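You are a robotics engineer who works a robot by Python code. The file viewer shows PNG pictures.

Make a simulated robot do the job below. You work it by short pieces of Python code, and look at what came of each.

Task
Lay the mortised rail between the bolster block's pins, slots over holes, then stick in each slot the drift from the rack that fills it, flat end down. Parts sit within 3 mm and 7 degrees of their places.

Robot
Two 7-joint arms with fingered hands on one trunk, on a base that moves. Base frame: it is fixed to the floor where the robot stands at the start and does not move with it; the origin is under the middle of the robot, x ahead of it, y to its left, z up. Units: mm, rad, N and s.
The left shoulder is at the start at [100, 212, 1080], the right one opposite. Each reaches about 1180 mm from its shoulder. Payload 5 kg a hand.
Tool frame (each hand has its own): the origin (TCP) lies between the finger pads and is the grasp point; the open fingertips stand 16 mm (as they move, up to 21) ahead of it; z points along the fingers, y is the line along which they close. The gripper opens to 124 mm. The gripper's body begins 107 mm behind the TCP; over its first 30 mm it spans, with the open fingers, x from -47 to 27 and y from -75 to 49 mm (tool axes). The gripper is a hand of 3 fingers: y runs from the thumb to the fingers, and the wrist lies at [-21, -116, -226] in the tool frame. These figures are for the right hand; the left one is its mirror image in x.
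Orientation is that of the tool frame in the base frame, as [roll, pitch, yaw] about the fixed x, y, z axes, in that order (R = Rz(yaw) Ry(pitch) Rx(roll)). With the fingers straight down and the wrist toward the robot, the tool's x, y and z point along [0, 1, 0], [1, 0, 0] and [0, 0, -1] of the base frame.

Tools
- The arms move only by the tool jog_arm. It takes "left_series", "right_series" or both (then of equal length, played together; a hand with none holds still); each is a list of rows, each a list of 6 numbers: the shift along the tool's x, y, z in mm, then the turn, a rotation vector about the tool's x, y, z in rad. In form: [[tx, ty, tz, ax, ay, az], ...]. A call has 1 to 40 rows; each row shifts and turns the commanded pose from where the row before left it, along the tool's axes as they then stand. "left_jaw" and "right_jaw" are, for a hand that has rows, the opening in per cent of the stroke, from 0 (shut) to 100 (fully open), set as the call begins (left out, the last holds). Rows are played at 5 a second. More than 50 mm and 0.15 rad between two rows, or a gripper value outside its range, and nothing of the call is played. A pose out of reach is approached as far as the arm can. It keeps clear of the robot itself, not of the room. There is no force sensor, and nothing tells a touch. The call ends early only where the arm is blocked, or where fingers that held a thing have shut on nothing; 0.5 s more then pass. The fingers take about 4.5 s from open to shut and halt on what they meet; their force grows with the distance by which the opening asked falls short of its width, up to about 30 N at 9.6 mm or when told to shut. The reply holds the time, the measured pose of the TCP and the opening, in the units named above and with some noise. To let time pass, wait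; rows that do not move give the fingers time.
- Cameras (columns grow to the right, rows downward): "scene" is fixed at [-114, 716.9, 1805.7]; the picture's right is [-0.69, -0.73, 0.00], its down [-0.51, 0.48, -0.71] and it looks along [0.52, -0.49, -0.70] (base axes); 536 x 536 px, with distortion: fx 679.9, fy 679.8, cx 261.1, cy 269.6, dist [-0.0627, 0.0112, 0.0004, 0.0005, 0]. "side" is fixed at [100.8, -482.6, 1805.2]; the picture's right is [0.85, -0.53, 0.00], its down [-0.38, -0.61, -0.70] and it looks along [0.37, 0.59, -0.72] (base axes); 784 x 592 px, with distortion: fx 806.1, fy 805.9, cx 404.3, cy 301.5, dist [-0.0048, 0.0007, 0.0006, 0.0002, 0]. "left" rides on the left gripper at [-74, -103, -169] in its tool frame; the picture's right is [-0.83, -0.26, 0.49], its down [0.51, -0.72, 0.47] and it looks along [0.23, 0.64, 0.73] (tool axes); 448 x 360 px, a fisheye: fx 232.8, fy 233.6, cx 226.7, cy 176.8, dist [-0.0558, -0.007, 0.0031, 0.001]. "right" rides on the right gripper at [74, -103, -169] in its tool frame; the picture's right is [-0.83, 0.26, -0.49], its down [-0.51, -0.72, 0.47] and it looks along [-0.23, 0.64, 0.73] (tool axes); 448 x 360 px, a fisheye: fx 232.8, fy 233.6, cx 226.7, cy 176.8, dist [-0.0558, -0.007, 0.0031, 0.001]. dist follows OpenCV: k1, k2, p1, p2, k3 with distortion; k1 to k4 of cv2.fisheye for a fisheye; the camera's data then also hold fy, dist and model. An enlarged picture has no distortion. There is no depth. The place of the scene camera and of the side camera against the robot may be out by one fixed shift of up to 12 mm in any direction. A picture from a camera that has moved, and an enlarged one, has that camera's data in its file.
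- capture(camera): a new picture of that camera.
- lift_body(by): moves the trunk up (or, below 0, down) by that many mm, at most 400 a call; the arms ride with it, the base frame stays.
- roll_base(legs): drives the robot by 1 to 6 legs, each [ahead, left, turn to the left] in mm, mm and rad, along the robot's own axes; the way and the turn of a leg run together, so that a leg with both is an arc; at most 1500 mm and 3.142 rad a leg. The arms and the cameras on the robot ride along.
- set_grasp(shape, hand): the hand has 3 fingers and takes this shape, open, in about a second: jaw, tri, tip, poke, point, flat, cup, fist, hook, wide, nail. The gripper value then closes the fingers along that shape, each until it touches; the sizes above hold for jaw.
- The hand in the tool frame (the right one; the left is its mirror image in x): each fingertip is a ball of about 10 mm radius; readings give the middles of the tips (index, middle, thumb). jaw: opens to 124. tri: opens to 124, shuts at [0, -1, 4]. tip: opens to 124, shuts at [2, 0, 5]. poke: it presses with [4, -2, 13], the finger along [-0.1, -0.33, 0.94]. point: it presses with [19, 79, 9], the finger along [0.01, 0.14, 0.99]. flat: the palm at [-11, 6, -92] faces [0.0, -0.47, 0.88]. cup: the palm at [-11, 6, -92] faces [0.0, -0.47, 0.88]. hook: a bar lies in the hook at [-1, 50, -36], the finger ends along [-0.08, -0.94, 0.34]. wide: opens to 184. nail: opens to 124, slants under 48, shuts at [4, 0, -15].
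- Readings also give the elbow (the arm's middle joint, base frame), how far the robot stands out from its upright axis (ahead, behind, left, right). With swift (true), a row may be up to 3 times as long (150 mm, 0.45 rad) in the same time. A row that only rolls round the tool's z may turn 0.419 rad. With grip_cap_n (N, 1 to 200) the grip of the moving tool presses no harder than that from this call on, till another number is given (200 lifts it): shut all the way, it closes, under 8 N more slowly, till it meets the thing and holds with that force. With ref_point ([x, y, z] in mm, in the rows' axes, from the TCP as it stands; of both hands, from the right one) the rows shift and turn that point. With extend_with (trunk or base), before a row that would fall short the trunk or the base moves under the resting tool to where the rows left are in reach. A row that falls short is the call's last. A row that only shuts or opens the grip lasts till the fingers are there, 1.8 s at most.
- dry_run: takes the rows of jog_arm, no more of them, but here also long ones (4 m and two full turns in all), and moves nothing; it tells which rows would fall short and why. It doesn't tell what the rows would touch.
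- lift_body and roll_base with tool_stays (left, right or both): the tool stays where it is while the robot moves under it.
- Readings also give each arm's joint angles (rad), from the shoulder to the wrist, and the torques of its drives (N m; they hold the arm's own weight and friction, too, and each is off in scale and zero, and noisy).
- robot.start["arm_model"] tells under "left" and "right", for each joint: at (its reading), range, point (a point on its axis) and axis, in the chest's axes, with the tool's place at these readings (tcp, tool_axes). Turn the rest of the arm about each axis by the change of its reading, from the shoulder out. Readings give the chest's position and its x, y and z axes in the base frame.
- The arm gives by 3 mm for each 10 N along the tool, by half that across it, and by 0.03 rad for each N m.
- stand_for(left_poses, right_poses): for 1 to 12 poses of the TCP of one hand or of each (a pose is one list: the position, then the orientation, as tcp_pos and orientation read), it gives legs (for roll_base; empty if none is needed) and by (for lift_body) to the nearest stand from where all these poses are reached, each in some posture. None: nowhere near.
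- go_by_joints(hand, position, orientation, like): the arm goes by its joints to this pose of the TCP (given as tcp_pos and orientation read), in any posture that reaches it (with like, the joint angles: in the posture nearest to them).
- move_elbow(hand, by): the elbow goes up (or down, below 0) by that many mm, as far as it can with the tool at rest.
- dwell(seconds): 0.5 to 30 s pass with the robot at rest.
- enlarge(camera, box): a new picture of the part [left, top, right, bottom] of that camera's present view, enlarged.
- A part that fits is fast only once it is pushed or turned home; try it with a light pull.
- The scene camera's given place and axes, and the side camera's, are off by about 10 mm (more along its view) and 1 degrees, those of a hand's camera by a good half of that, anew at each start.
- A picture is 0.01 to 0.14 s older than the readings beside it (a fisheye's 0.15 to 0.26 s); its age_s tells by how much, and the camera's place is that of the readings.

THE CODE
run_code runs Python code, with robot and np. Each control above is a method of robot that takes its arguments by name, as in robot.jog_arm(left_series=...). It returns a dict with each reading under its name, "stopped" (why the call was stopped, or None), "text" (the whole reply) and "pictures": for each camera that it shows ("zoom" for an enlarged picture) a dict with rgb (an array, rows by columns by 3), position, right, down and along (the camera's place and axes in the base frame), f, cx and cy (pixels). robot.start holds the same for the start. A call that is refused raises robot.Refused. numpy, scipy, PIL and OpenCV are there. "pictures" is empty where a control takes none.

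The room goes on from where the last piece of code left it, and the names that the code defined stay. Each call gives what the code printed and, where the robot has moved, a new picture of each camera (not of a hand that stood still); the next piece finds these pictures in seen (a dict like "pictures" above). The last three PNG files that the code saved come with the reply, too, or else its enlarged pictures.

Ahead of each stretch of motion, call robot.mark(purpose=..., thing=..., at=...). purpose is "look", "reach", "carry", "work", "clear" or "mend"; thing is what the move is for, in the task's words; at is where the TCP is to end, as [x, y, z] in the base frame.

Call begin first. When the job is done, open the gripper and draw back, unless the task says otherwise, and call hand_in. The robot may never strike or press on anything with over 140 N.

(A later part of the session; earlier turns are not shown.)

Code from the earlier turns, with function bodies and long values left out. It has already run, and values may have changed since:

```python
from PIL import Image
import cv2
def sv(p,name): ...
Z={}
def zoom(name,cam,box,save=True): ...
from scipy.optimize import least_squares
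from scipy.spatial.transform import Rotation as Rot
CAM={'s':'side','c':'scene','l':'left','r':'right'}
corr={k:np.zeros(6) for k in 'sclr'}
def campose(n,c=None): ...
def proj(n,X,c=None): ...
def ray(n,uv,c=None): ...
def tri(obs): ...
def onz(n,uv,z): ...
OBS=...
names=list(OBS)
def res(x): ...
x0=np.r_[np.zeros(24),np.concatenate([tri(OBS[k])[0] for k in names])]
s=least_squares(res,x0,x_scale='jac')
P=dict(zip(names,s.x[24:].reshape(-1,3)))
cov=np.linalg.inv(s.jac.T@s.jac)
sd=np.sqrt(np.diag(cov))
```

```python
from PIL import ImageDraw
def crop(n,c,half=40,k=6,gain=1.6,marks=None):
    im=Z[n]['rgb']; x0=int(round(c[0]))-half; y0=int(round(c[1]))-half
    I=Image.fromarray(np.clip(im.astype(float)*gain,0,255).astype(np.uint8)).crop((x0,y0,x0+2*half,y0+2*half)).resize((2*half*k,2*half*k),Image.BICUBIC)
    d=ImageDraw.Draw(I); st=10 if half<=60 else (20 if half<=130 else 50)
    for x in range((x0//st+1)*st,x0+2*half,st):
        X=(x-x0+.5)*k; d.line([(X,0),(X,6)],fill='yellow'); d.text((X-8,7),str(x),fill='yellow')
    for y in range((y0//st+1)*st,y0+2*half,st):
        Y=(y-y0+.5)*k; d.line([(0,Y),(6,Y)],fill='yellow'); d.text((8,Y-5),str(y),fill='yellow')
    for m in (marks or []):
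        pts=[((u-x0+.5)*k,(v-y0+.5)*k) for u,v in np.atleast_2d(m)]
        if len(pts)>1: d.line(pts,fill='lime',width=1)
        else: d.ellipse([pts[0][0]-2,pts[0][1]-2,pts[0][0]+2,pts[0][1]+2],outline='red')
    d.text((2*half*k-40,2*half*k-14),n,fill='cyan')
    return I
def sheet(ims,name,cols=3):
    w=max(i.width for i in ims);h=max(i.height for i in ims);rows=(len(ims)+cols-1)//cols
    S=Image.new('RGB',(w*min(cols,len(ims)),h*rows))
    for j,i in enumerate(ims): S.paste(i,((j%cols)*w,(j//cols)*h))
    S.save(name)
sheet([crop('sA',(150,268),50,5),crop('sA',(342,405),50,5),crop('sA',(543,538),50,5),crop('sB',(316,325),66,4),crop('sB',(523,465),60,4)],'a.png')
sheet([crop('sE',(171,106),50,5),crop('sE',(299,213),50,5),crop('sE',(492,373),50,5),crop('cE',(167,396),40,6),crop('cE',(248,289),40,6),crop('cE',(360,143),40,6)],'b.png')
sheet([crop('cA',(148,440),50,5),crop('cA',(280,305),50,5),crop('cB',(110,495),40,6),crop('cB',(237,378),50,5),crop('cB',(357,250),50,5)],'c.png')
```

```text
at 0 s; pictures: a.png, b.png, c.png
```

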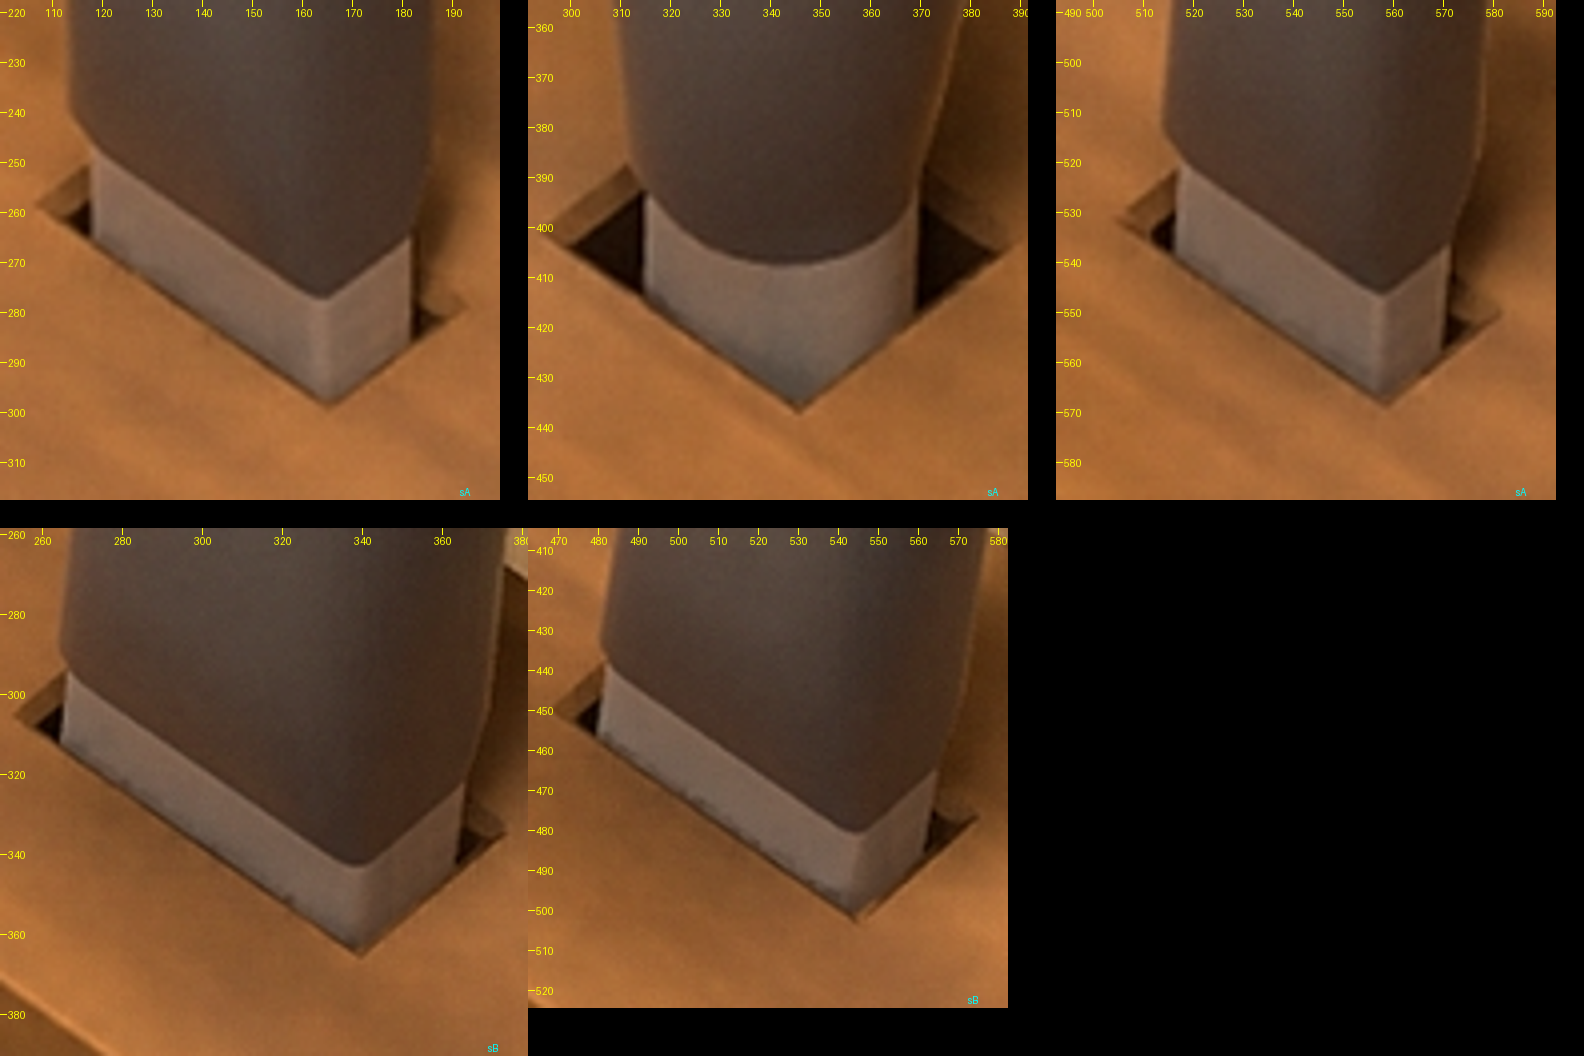

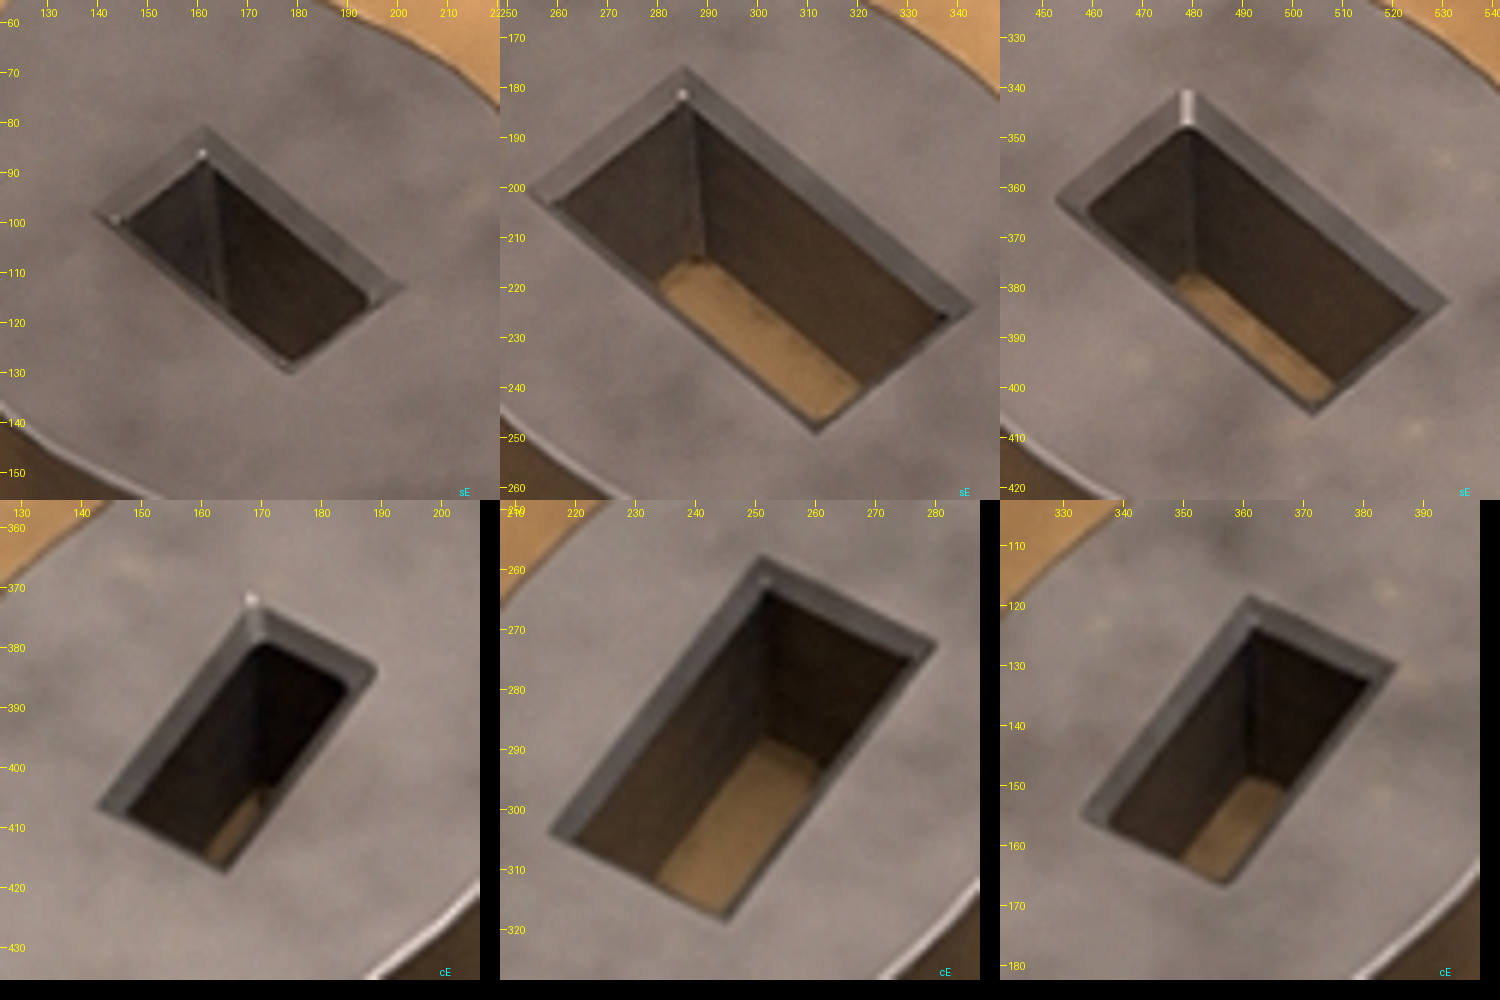

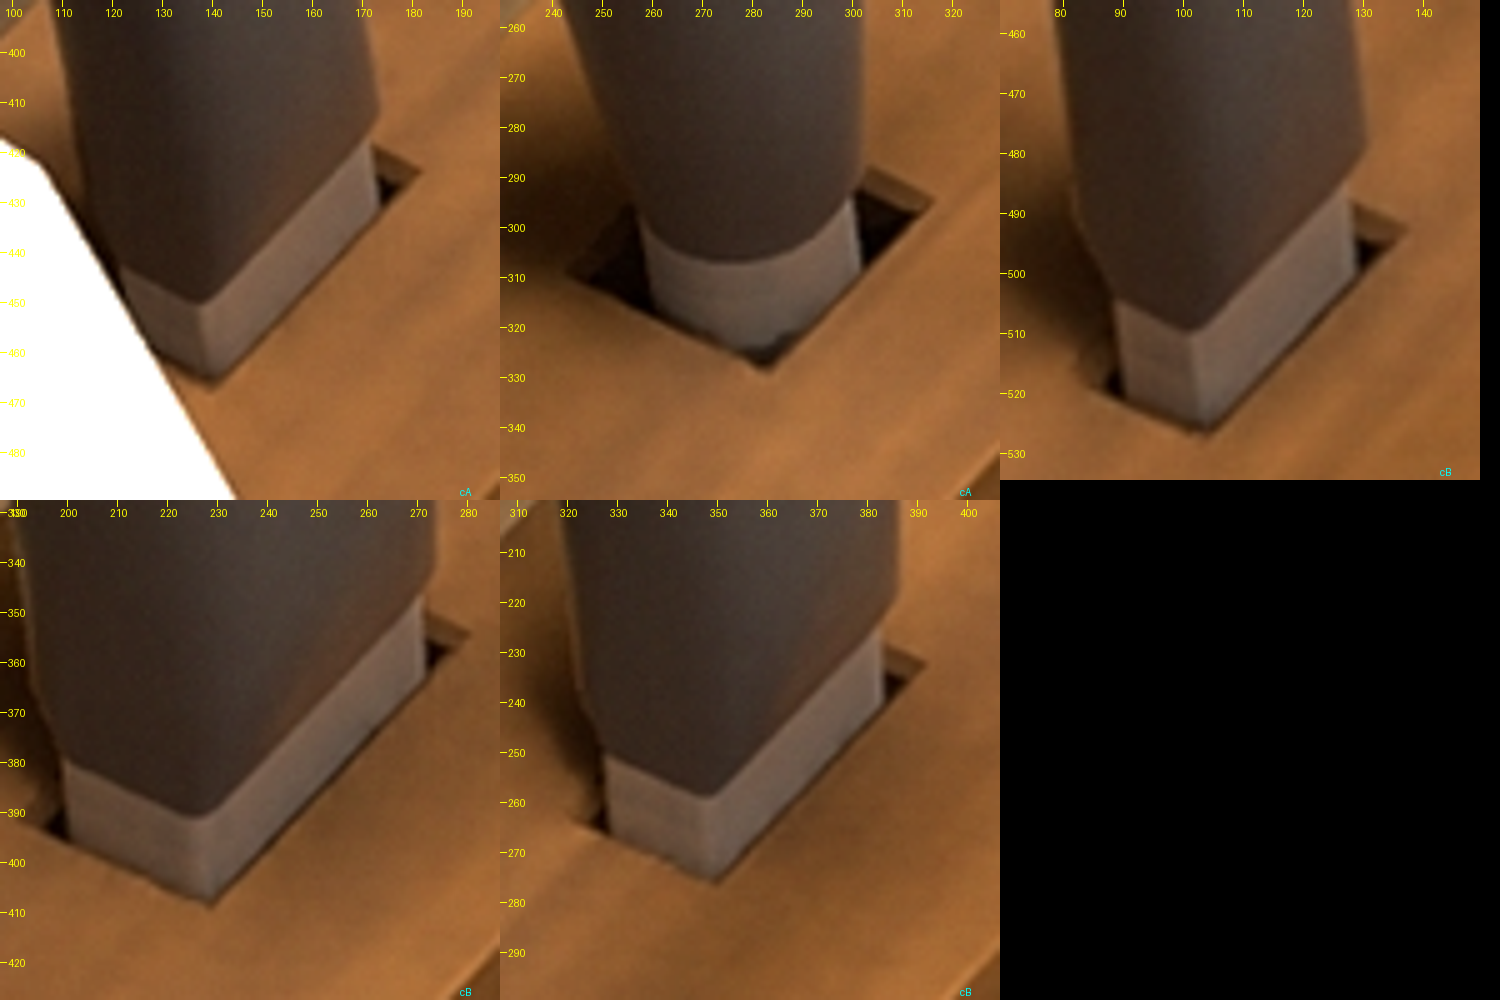

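```python
ub=P['PLe']-P['PRe']; ub[2]=0; ub/=np.linalg.norm(ub); vb=np.array([ub[1],-ub[0],0])
Cb=(P['PLe']+P['PRe'])/2; print('block yaw',np.degrees(np.arctan2(vb[1],vb[0])),Cb,np.linalg.norm(P['PLe']-P['PRe']),np.linalg.norm(P['PLf']-P['PLn']))
ur=(P['RLf']+P['RLn']-P['RRf']-P['RRn'])/2; print('rail len',np.linalg.norm(ur),np.linalg.norm(P['RRf']-P['RRn'])); ur[2]=0; ur/=np.linalg.norm(ur); vr=np.array([ur[1],-ur[0],0]); Cr=(P['RLf']+P['RLn']+P['RRf']+P['RRn'])/4
print('rail yaw',np.degrees(np.arctan2(vr[1],vr[0])),Cr)
def rect(n,pts,z,C,u,v):
    X=np.array([onz(n,p,z) for p in pts]); c=X.mean(0)
    L=[np.linalg.norm(X[i]-X[(i+1)%4]) for i in range(4)]
    print(n,'c',c,'uv',np.round([(c-C)@u,(c-C)@v],1),'sides',np.round(L,1)); return c
for n,pts in [('sE',[(138.5,98),(161.5,80),(202,113),(178.5,131)]),('sE',[(254,200.5),(285,175),(344,224),(311.5,250)]),('sE',[(451.5,362),(478.5,339.5),(531.5,382.5),(504,406.5)]),
 ('cE',[(142,406.5),(168.5,371.5),(190,383),(164,418.5)]),('cE',[(215,304),(251,257),(281,272),(245,319.5)]),('cE',[(332.5,155.5),(361,118),(386,129.5),(357.5,167.5)])]: rect(n,pts,818.33,Cr,ur,vr)
print('holes')
HC=[]
for n,pts in [('sC',[(320,251),(349,228),(406,272),(377,294)]),('sC',[(466,371),(506,338),(587,402),(548,432)]),('sD',[(231,120),(258,94),(316,141),(289,162)]),
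 ('cC',[(274,200),(305,160),(328,173),(297,210)]),('cC',[(354,98),(395,48),(427,65),(385,114)]),('cD',[(155,246),(191,203),(217,217),(181,258)])]: HC.append(rect(n,pts,849.83,Cb,ub,vb))
print('rack')
for k,o in {'D1':[('sA',(165.5,299.5)),('cA',(182.5,423.5))],'D3':[('sA',(558.5,569)),('cB',(138,492.5))],'D4':[('sB',(339.5,366.5)),('cB',(281,354))],'D5':[('sB',(544.5,503)),('cB',(392,232))],
  'D1b':[('sA',(106,258.5)),('cA',(140,468))],'D3b':[('sA',(503.5,531)),('cB',(104,527.5))],'D4b':[('sB',(252,305)),('cB',(229,409.5))],'D5b':[('sB',(468,450.5)),('cB',(350,277))]}.items(): print(k,*tri(o))
print('blade shoulder')
BL={'D1':([(118,247.5),(163.5,278),(181.5,264.5)],[(121,442.5),(137.5,451.5),(171.5,417)]),
'D3':([(517,519.5),(557.5,547),(571,536)],[(88.5,503.5),(101.5,510.5),(127.5,484.5)]),
'D4':([(266,294.5),(339,344.5),(365.5,322)],[(199,379.5),(227,392.5),(271.5,346)]),
'D5':([(481.5,438.5),(544.5,482),(565,464)],[(327,250),(348.5,260),(382.5,224.5)])}
for k,(a,b) in BL.items():
    A,e=tri([('sA' if k in('D1','D3') else 'sB',a[0]),('cA' if k=='D1' else 'cB',b[1])]); B,e2=tri([('sA' if k in('D1','D3') else 'sB',a[1]),('cA' if k=='D1' else 'cB',b[2])])
    z=(A[2]+B[2])/2
    Xs=[onz('sA' if k in('D1','D3') else 'sB',p,z) for p in a]; Xc=[onz('cA' if k=='D1' else 'cB',p,z) for p in b]
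    print(k,z,'side L,W',np.linalg.norm(Xs[0]-Xs[1]).round(1),np.linalg.norm(Xs[2]-Xs[1]).round(1),'scene',np.linalg.norm(Xc[2]-Xc[1]).round(1),np.linalg.norm(Xc[0]-Xc[1]).round(1),'c',(Xs[0]+Xs[2])/2,(Xc[0]+Xc[2])/2,P[k],'yaw',np.degrees(np.arctan2(-(A-B)[0],(A-B)[1])).round(1))
d=P['D1']-P['D5'];print('rack yaw',np.degrees(np.arctan2(-d[0],d[1])))
print('table',tri([('sE',(609,563)),('cE',(470,82))]), tri([('sD',(71,583)),('cE',(470,82))]))
```

```text
block yaw 13.870845957227543 [502.71 177.06 862.08] 206.20630139567987 32.51734410842948
rail len 196.22285485489036 22.883092008429657
rail yaw 13.923211448368326 [409.99 170.24 818.33]
sE c [395.39 230.07 818.33] uv [61.6  0.2] sides [ 7.5 14.4  7.6 14.3]
sE c [406.21 186.03 818.33] uv [16.2  0.1] sides [10.2 20.5 10.5 20.3]
sE c [421.75 122.82 818.33] uv [-48.9   0. ] sides [ 8.7 17.3  9.  17.4]
cE c [395.88 229.33 818.33] uv [60.8  0.5] sides [14.5  7.5 14.6  7.6]
cE c [406.72 185.26 818.33] uv [15.4  0.4] sides [20.4 10.4 20.5 10.4]
cE c [422.35 122.04 818.33] uv [-49.8   0.4] sides [17.3  8.8 17.4  8.8]
holes
sC c [487.93 236.56 849.83] uv [61.3 -0.1] sides [ 8.2 16.2  8.  16. ]
sC c [498.8  192.5  849.83] uv [15.9 -0.1] sides [11.4 22.5 10.6 22.1]
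sD c [514.42 129.36 849.83] uv [-49.1  -0.1] sides [10.2 19.5  9.1 18.4]
cC c [488.01 235.68 849.83] uv [60.4 -0.2] sides [16.5  8.2 15.6  7.5]
cC c [498.88 191.67 849.83] uv [15.1 -0.2] sides [21.9 11.4 21.7 10.8]
cD c [514.49 128.69 849.83] uv [-49.8  -0.2] sides [19.4  9.2 18.7  8.7]
rack
D1 [596.76 312.57 840.65] [0.02667276514371477, 0.026672765143928915]
D3 [625.53 199.38 840.61] [0.00995474459456551, 0.009954744594243132]
D4 [638.42 136.45 840.36] [0.1693079066077767, 0.16930790660770798]
D5 [653.27  81.35 840.56] [0.15234602067184316, 0.15234602067197925]
D1b [592.25 330.64 840.66] [0.06085046836147065, 0.06085046836148053]
D3b [621.59 214.5  840.98] [0.07463060884827279, 0.07463060884830083]
D4b [632.04 161.15 840.7 ] [0.03452951609802801, 0.0345295160980297]
D5b [648.13 102.07 840.3 ] [0.11099633373692433, 0.11099633373707347]
blade shoulder
D1 844.5893140069862 side L,W 14.0 5.9 scene 14.6 5.9 c [598.96 322.78 844.59] [599.06 322.76 844.59] [598.93 322.79 900.76] yaw 12.8
D3 844.7857311593739 side L,W 11.5 4.4 scene 11.5 4.5 c [627.39 207.9  844.79] [627.56 207.84 844.79] [627.41 207.92 897.72] yaw 13.6
D4 844.5900860386871 side L,W 21.2 9.2 scene 21.3 9.5 c [641.4  150.25 844.59] [641.62 150.35 844.59] [641.38 150.5  907.63] yaw 13.8
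D5 844.5275788820741 side L,W 17.5 7.1 scene 17.2 7.5 c [655.72  92.94 844.53] [656.11  93.01 844.53] [655.66  92.9  903.67] yaw 14.6
rack yaw 13.862098250485067
table (array([422.22,  71.97, 805.52]), [0.005546061411711684, 0.005546061411649532]) (array([422.06,  71.98, 805.53]), [0.14478589551054682, 0.14478589551051868])
at 0 s; pictures: none, as the robot has not moved
```

```python
zoom('sH','side',[260,90,390,195]); zoom('cH','scene',[228,78,318,168])
ST=robot.start
def Rof(o): return Rot.from_euler('xyz',o).as_matrix()
def Rdown(yawdeg): return Rof([np.pi,0,np.radians(90+yawdeg)])
def rowto(p0,R0,p1,R1): return list(R0.T@(np.array(p1)-p0))+list(Rot.from_matrix(R0.T@R1).as_rotvec())
p0=np.array(ST['right_tcp_pos']);R0=Rof(ST['right_orientation'])
Rg=Rdown(13.9)
pts=[[413,158,880],[413,158,821],[413,158,890],[505,165,890],[505,165,865],[505,165,940],[627,208,940],[627,208,885],[627,208,940],[488,236,940],[488,236,900],[656,93,940],[656,93,890],[599,323,940],[599,323,890],[514,129,900]]
rows=[];p,R=p0,R0
for q in pts: rows.append(rowto(p,R,q,Rg));p,R=np.array(q,float),Rg
r=robot.dry_run(right_series=rows);print(r['text'])
# top view of rail
def topview(n,C,u,v,z,ur_,vr_,k=6):
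    us=np.arange(ur_[1],ur_[0],-1/k);vs=np.arange(vr_[1],vr_[0],-1/k)
    U,V=np.meshgrid(us,vs);X=C[None,None,:]*np.array([1,1,0])+U[...,None]*u+V[...,None]*v+np.array([0,0,z])
    uv=proj(n,X.reshape(-1,3)).reshape(U.shape+(2,)).astype(np.float32)
    I=Image.fromarray(cv2.remap(np.clip(Z[n]['rgb']*1.5,0,255).astype(np.uint8),uv[...,0],uv[...,1],cv2.INTER_CUBIC));d=ImageDraw.Draw(I)
    for a in range(int(np.ceil(ur_[0]/10)*10),int(ur_[1]),10): x=(ur_[1]-a)*k; d.line([(x,0),(x,8)],fill='yellow'); d.text((x-6,9),str(a),fill='yellow')
    for a in range(int(np.ceil(vr_[0]/5)*5),int(vr_[1]),5): y=(vr_[1]-a)*k; d.line([(0,y),(8,y)],fill='yellow'); d.text((10,y-5),str(a),fill='yellow')
    return I
sheet([topview(n,Cr,ur,vr,818.33,(-105,105),(-24,24),7) for n in ['sE','cE']],'a.png',1)
```

```text
every row is in reach
right fingertips at the last pose, as now bent (base frame): [[580.0, 156.0, 896.0], [587.0, 132.0, 895.0], [444.0, 113.0, 898.0]]
at 0 s; pictures: scene, side, sH.png, cH.png, a.png
```

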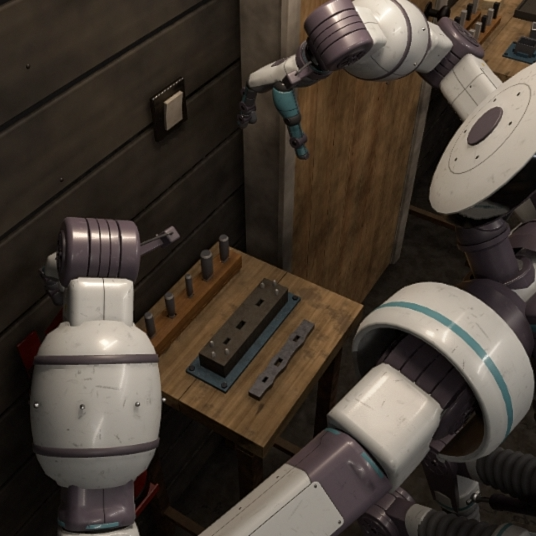

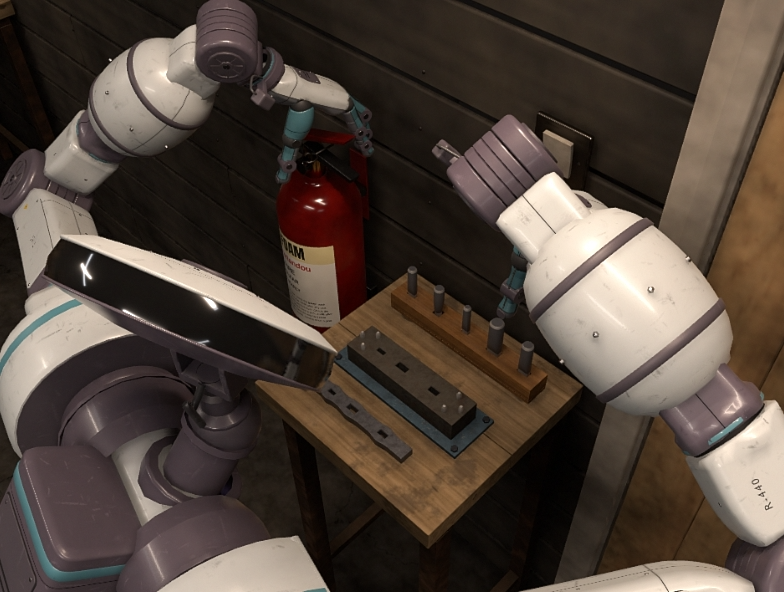

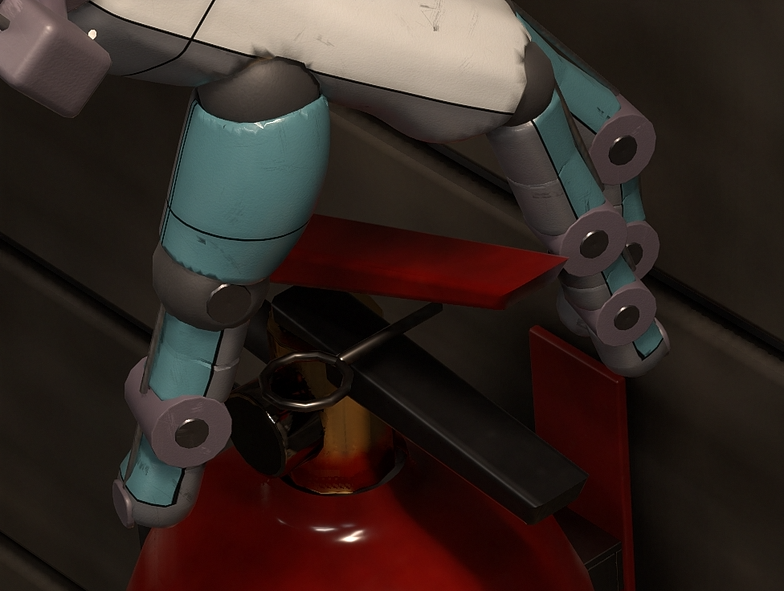

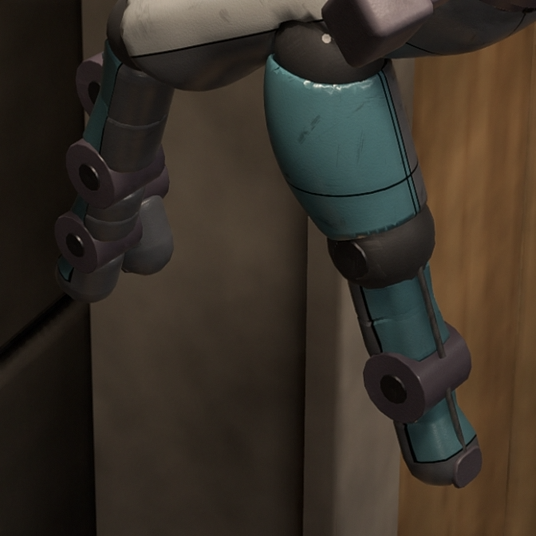

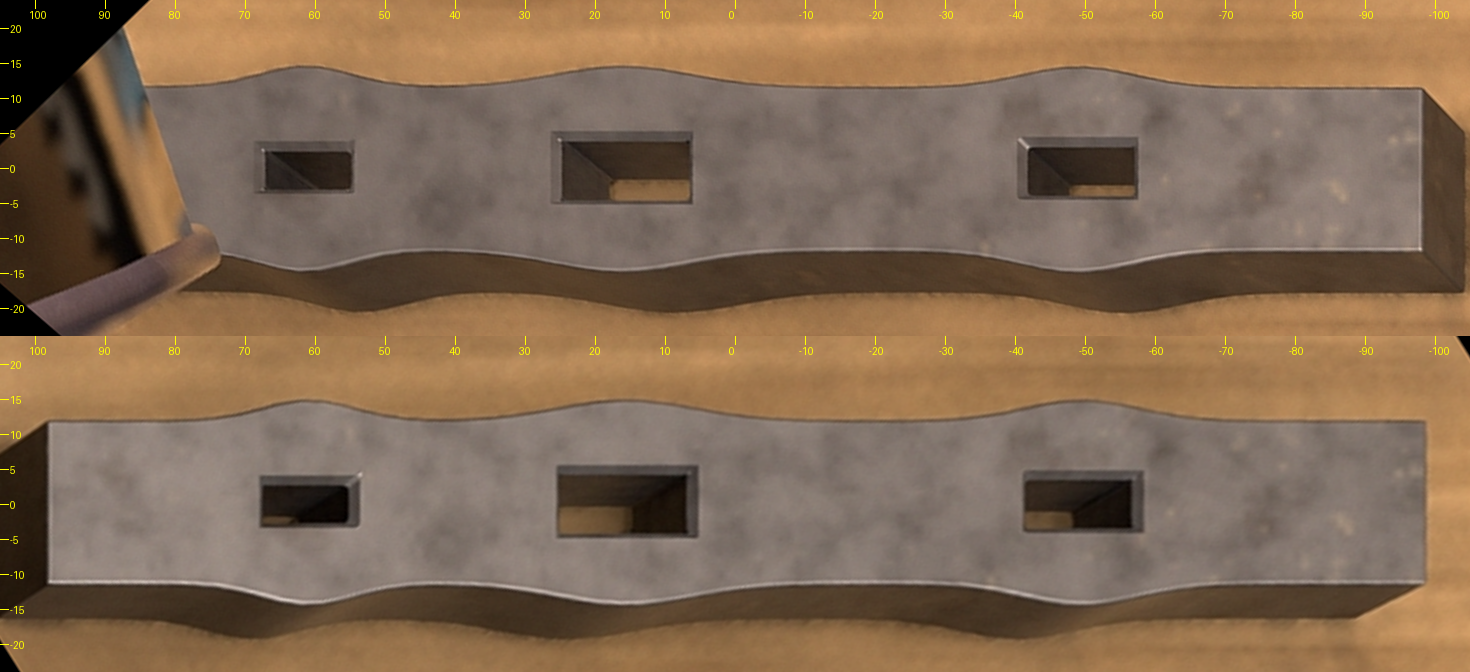

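```python
def tips(st,h='right'):
    return np.array(st[h+'_tcp_pos'])+np.array(st[h+'_fingertips'])@Rof(st[h+'_orientation']).T
def ballmarks(n,Xs,r=10):
    out=[]
    for X in Xs:
        o,R=campose(n); d=(X-o)/np.linalg.norm(X-o); a=np.cross(d,[0,0,1.]);a/=np.linalg.norm(a);b=np.cross(d,a)
        t=np.linspace(0,2*np.pi,40); out.append(proj(n,X+r*(np.outer(np.cos(t),a)+np.outer(np.sin(t),b))))
    return out
def rawproj(p,X,key):
    Z[key+'_t']=p; o,R=campose(key+'_t'); q=(np.atleast_2d(X)-o)@R
    if p.get('model')=='fisheye':
        r=np.hypot(q[:,0],q[:,1]); th=np.arctan2(r,q[:,2]); k=p['dist']; td=th*(1+k[0]*th**2+k[1]*th**4+k[2]*th**6+k[3]*th**8)
        return np.c_[p['f']*td*q[:,0]/r+p['cx'],p['fy']*td*q[:,1]/r+p['cy']]
    K=np.array([[p['f'],0,p['cx']],[0,p['fy'],p['cy']],[0,0,1]])
    return cv2.projectPoints(q,np.zeros(3),np.zeros(3),K,np.array(p['dist']))[0].reshape(-1,2)
def look(name,X,rad,save=False):
    cam=CAM[name[0]]; p=robot.capture(camera=cam)['pictures'][cam]
    X=np.array(X,float); c=rawproj(p,X,name[0])[0]; h=max(p['f']*rad/np.linalg.norm(X-p['position']),6)
    H,W=p['rgb'].shape[:2]
    box=[max(0,c[0]-h),max(0,c[1]-h),min(W,c[0]+h),min(H,c[1]+h)]
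    return zoom(name,cam,box,save)
def full(n,marks=None,k=1,gain=1.5):
    im=Z[n]['rgb']; I=Image.fromarray(np.clip(255*(im/255.)**0.8*gain*0.85,0,255).astype(np.uint8)); I=I.resize((int(I.width*k),int(I.height*k)),Image.BICUBIC); d=ImageDraw.Draw(I)
    for m in (marks or []):
        pts=[((u+.5)*k-.5,(v+.5)*k-.5) for u,v in np.atleast_2d(m)]
        if len(pts)>1: d.line(pts,fill='lime',width=1)
        else: d.ellipse([pts[0][0]-2,pts[0][1]-2,pts[0][0]+2,pts[0][1]+2],outline='red')
    for x in range(50,im.shape[1],50): X=(x+.5)*k; d.line([(X,0),(X,6)],fill='yellow'); d.text((X-8,7),str(x),fill='yellow')
    for y in range(50,im.shape[0],50): Y=(y+.5)*k; d.line([(0,Y),(6,Y)],fill='yellow'); d.text((8,Y-5),str(y),fill='yellow')
    d.text((I.width-40,I.height-14),n,fill='cyan')
    return I
tr=tips(ST);tl=tips(ST,'left')
look('sT',tr[2],60); look('rT',tr[2],45); look('lT',tl[2],45)
sheet([full('sH',ballmarks('sH',tl)),full('cH',ballmarks('cH',tr)),full('sT',ballmarks('sT',tr)),full('rT',ballmarks('rT',tr)),full('lT',ballmarks('lT',tl))],'a.png',2)
```

```text
at 0 s; pictures: a.png
```

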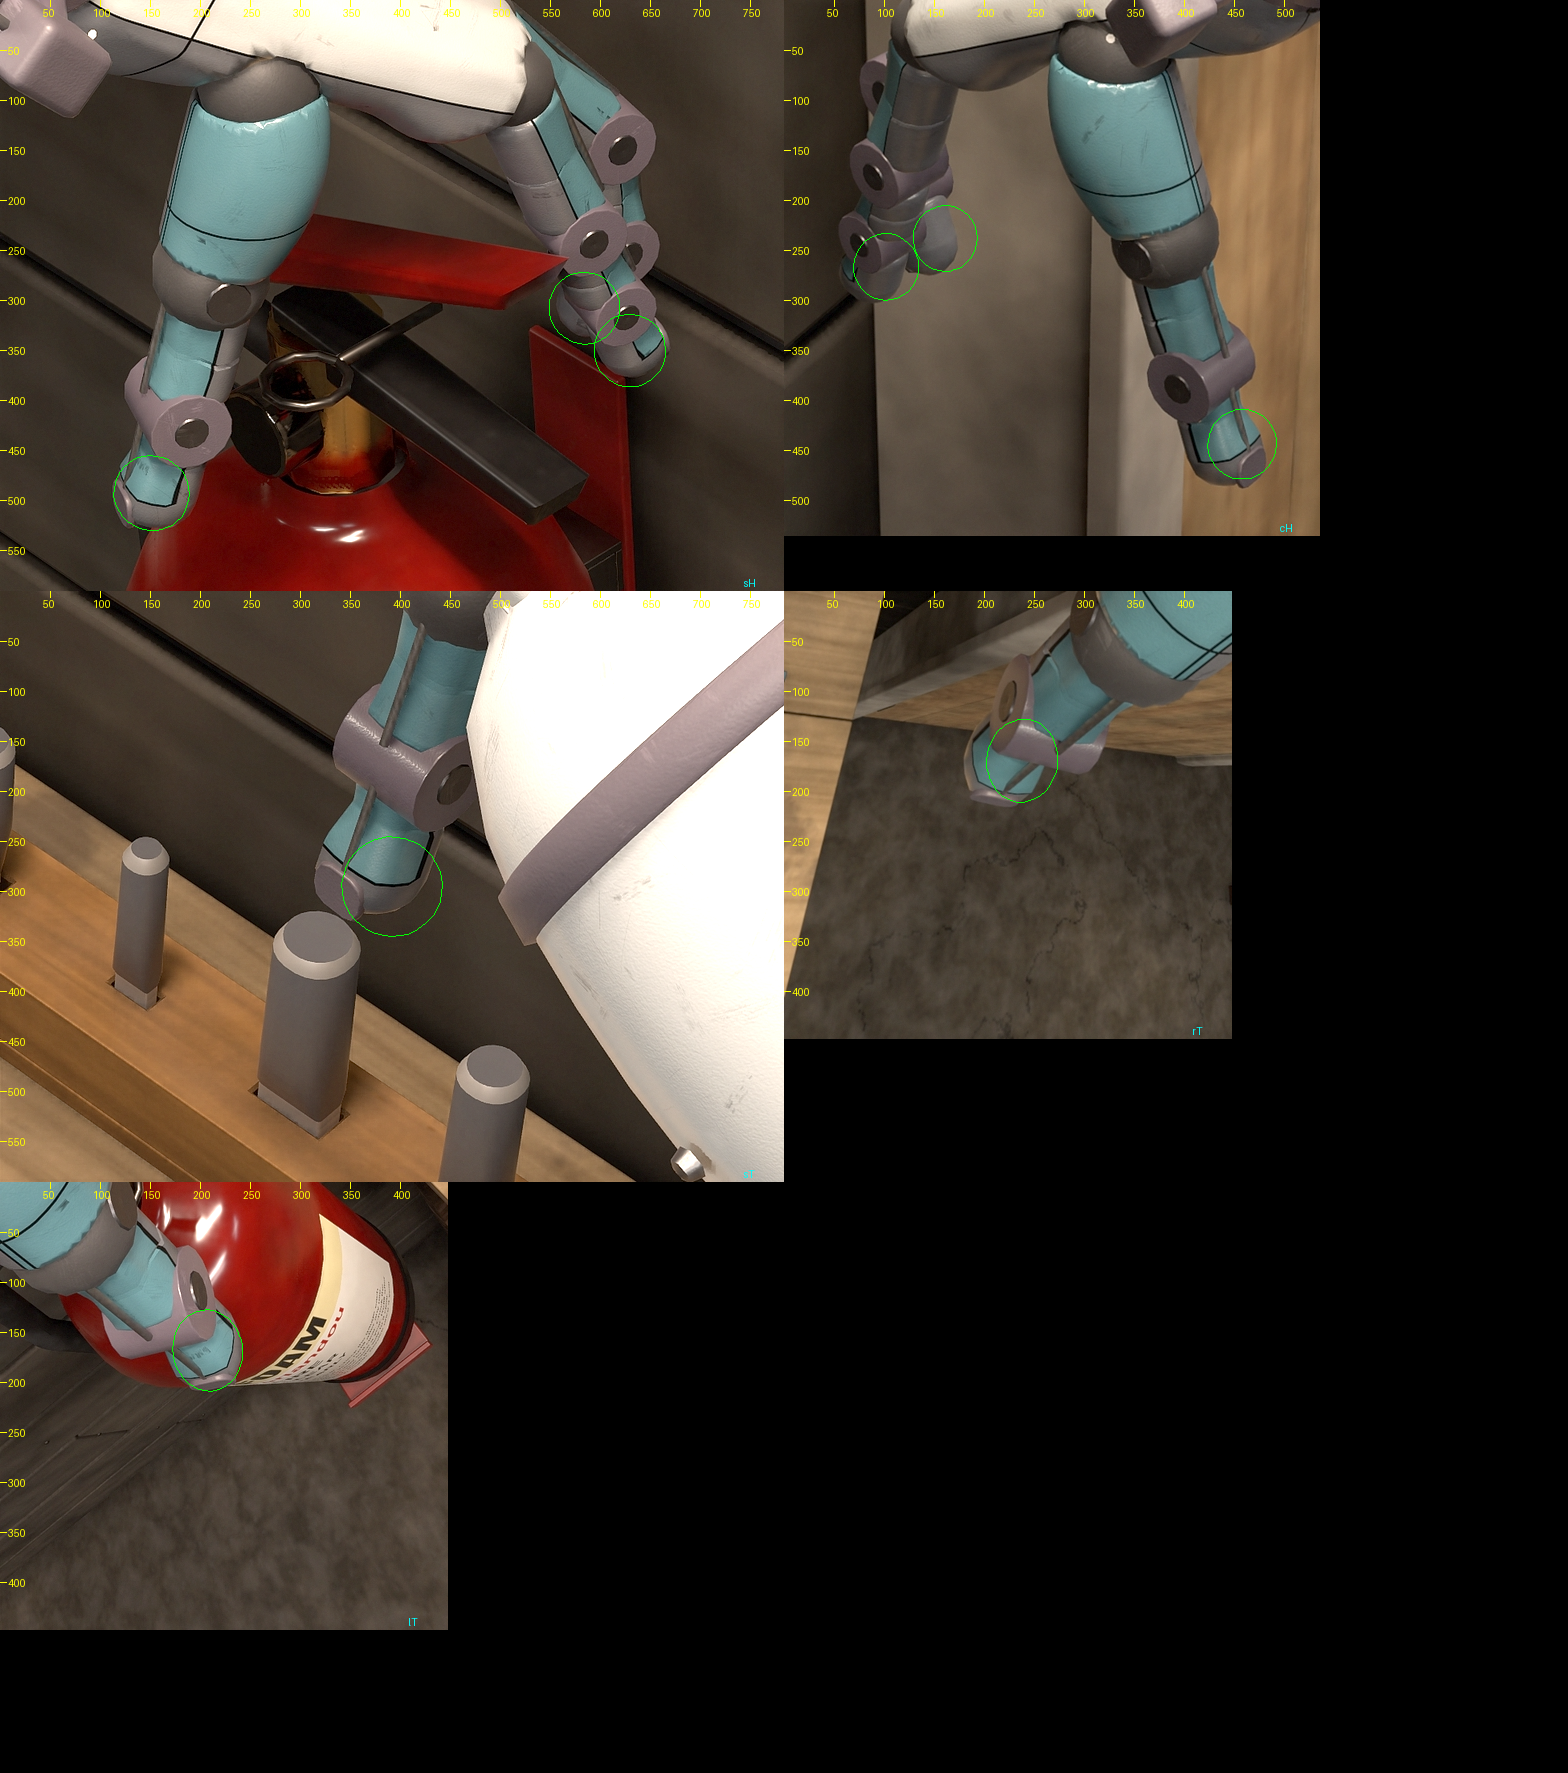

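```python
from scipy.spatial.transform import Slerp
cmd={'p':np.array(ST['right_tcp_pos'],float),'R':Rof(ST['right_orientation'])}
LOG=[]
def report(r):
    global ST; ST=r; LOG.append((cmd['p'].copy(),cmd['R'].copy(),{k:v for k,v in r.items() if k!='pictures'}))
    print('t',r['time'],'stopped',r['stopped'],'pos',r['right_tcp_pos'],'cmd',cmd['p'],'ori',r['right_orientation'],'dR',np.degrees(Rot.from_matrix(Rof(r['right_orientation'])@cmd['R'].T).as_rotvec()))
    print(' gap',r['right_finger_gap'],r['right_fingertips'],'tq',r['right_joint torques']); print(' q',r['right_joint angles'],'elbow',r['right_elbow'],'chest',r['chest position'],'L',r['left_tcp_pos'],r['robot x, y, heading'])
def play(poses,**kw):
    rows=[];p,R=cmd['p'],cmd['R']
    for q,Q in poses: rows.append([float(a) for a in rowto(p,R,q,Q)]);p,R=np.array(q,float),Q
    r=robot.jog_arm(right_series=rows,**kw); cmd['p'],cmd['R']=p,R; report(r); return r
def path(way,R1=None,n=None,vmax=42,rnd=25,rot=(0,1)):
    W=[cmd['p']]+[np.array(w,float) for w in way]; pts=[W[0]]
    for a,b,c in zip(W[:-2],W[1:-1],W[2:]):
        d1=min(rnd,np.linalg.norm(b-a)/2);d2=min(rnd,np.linalg.norm(c-b)/2)
        A=b+(a-b)/np.linalg.norm(a-b)*d1;C=b+(c-b)/np.linalg.norm(c-b)*d2
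        pts+=[(1-t)**2*A+2*t*(1-t)*b+t*t*C for t in np.linspace(0,1,12)]
    pts=np.array(pts+[W[-1]]); s=np.r_[0,np.cumsum(np.linalg.norm(np.diff(pts,axis=0),axis=1))]
    n=n or max(2,int(np.ceil(s[-1]*1.5/vmax)))
    t=np.arange(1,n+1)/n; e=3*t**2-2*t**3
    R1=cmd['R'] if R1 is None else R1; sl=Slerp([0,1],Rot.from_matrix([cmd['R'],R1]))
    return [(np.array([np.interp(x*s[-1],s,pts[:,i]) for i in range(3)]),sl(np.clip((x-rot[0])/(rot[1]-rot[0]),0,1)).as_matrix()) for x in e]
def hold(n): return [(cmd['p'],cmd['R'])]*n
G=Cr-12.5*ur; print(G)
tgt=[G[0],G[1]-2,868]
robot.mark(purpose='reach',thing='mortised rail',at=[float(G[0]),float(G[1]-2),823.])
r=play(path([[G[0]+10,G[1]-8,985],tgt],Rdown(13.9),rnd=70,vmax=46),right_jaw=35)
```

```text
[412.99 158.1  818.33]
t 3.1 stopped None pos [412.6, 156.4, 868.1] cmd [412.99 156.1  868.  ] ori [3.14, -0.001, 1.812] dR [ 0.08 -0.07 -0.08]
 gap 43.4 [[8.3, 31.0, 5.0], [-15.4, 30.9, 5.4], [0.3, -33.4, 3.0]] tq [31.55, 3.78, 15.86, -2.07, -1.13, -0.8, 0.27]
 q [2.423, 0.127, -1.656, 2.45, 1.101, -1.691, 2.087] elbow [570.5, -238.2, 1172.4] chest [83.1, 0.2, 1091.0] L [522.6, 457.3, 1058.6] [-0.8, 2.2, 0.001]
at 3 s; pictures: scene, right, side
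```

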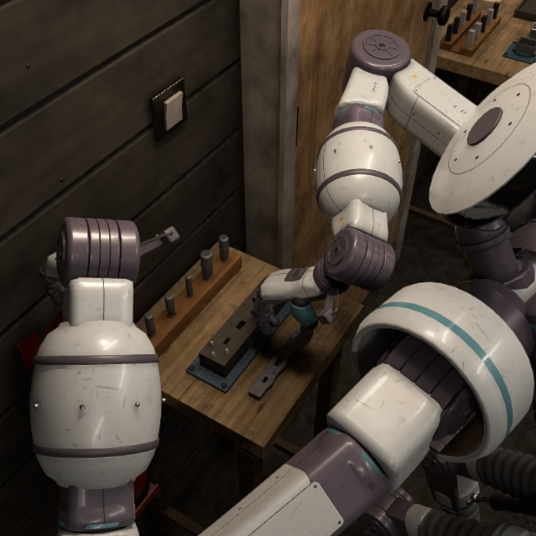

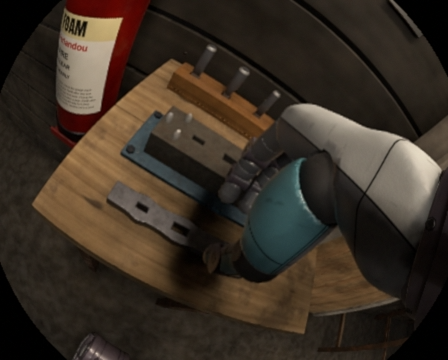

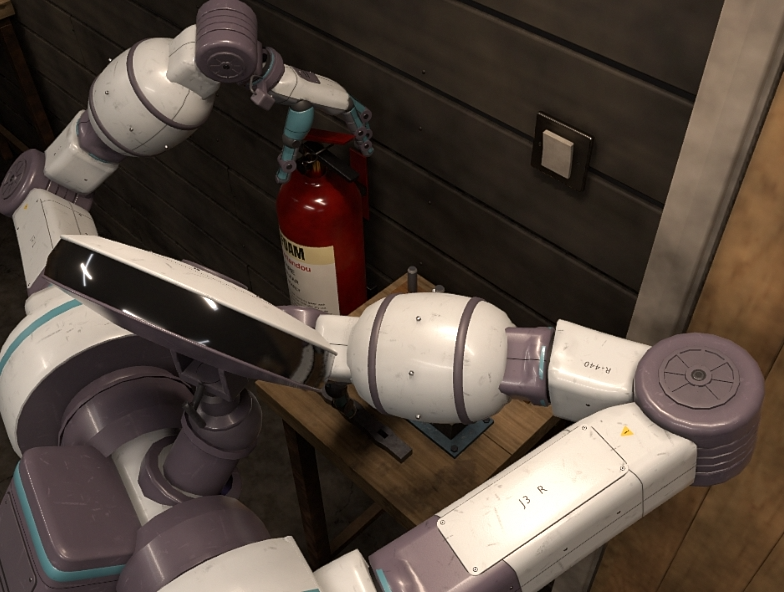

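```python
tr=tips(ST); ST1=ST
look('c1',[412,158,850],70); look('s1',tr[2],60); look('r1',[395,230,818],60); look('r2',[485,255,855],55); look('r3',[612,265,890],90); look('r4',tr.mean(0),60)
pm=lambda n:[proj(n,P[k]) for k in P]
sheet([full('c1',ballmarks('c1',tr)+pm('c1'),1.4,2),full('s1',ballmarks('s1',tr)+pm('s1'),1,2.5)],'a.png',2)
sheet([full(n,pm(n)+(ballmarks(n,tr) if n=='r4' else []),1.7) for n in ['r1','r2','r3','r4']],'b.png',2)
sv(robot.capture(camera='left')['pictures']['left'],'c.png')
```

```text
at 3 s; pictures: a.png, b.png, c.png
```

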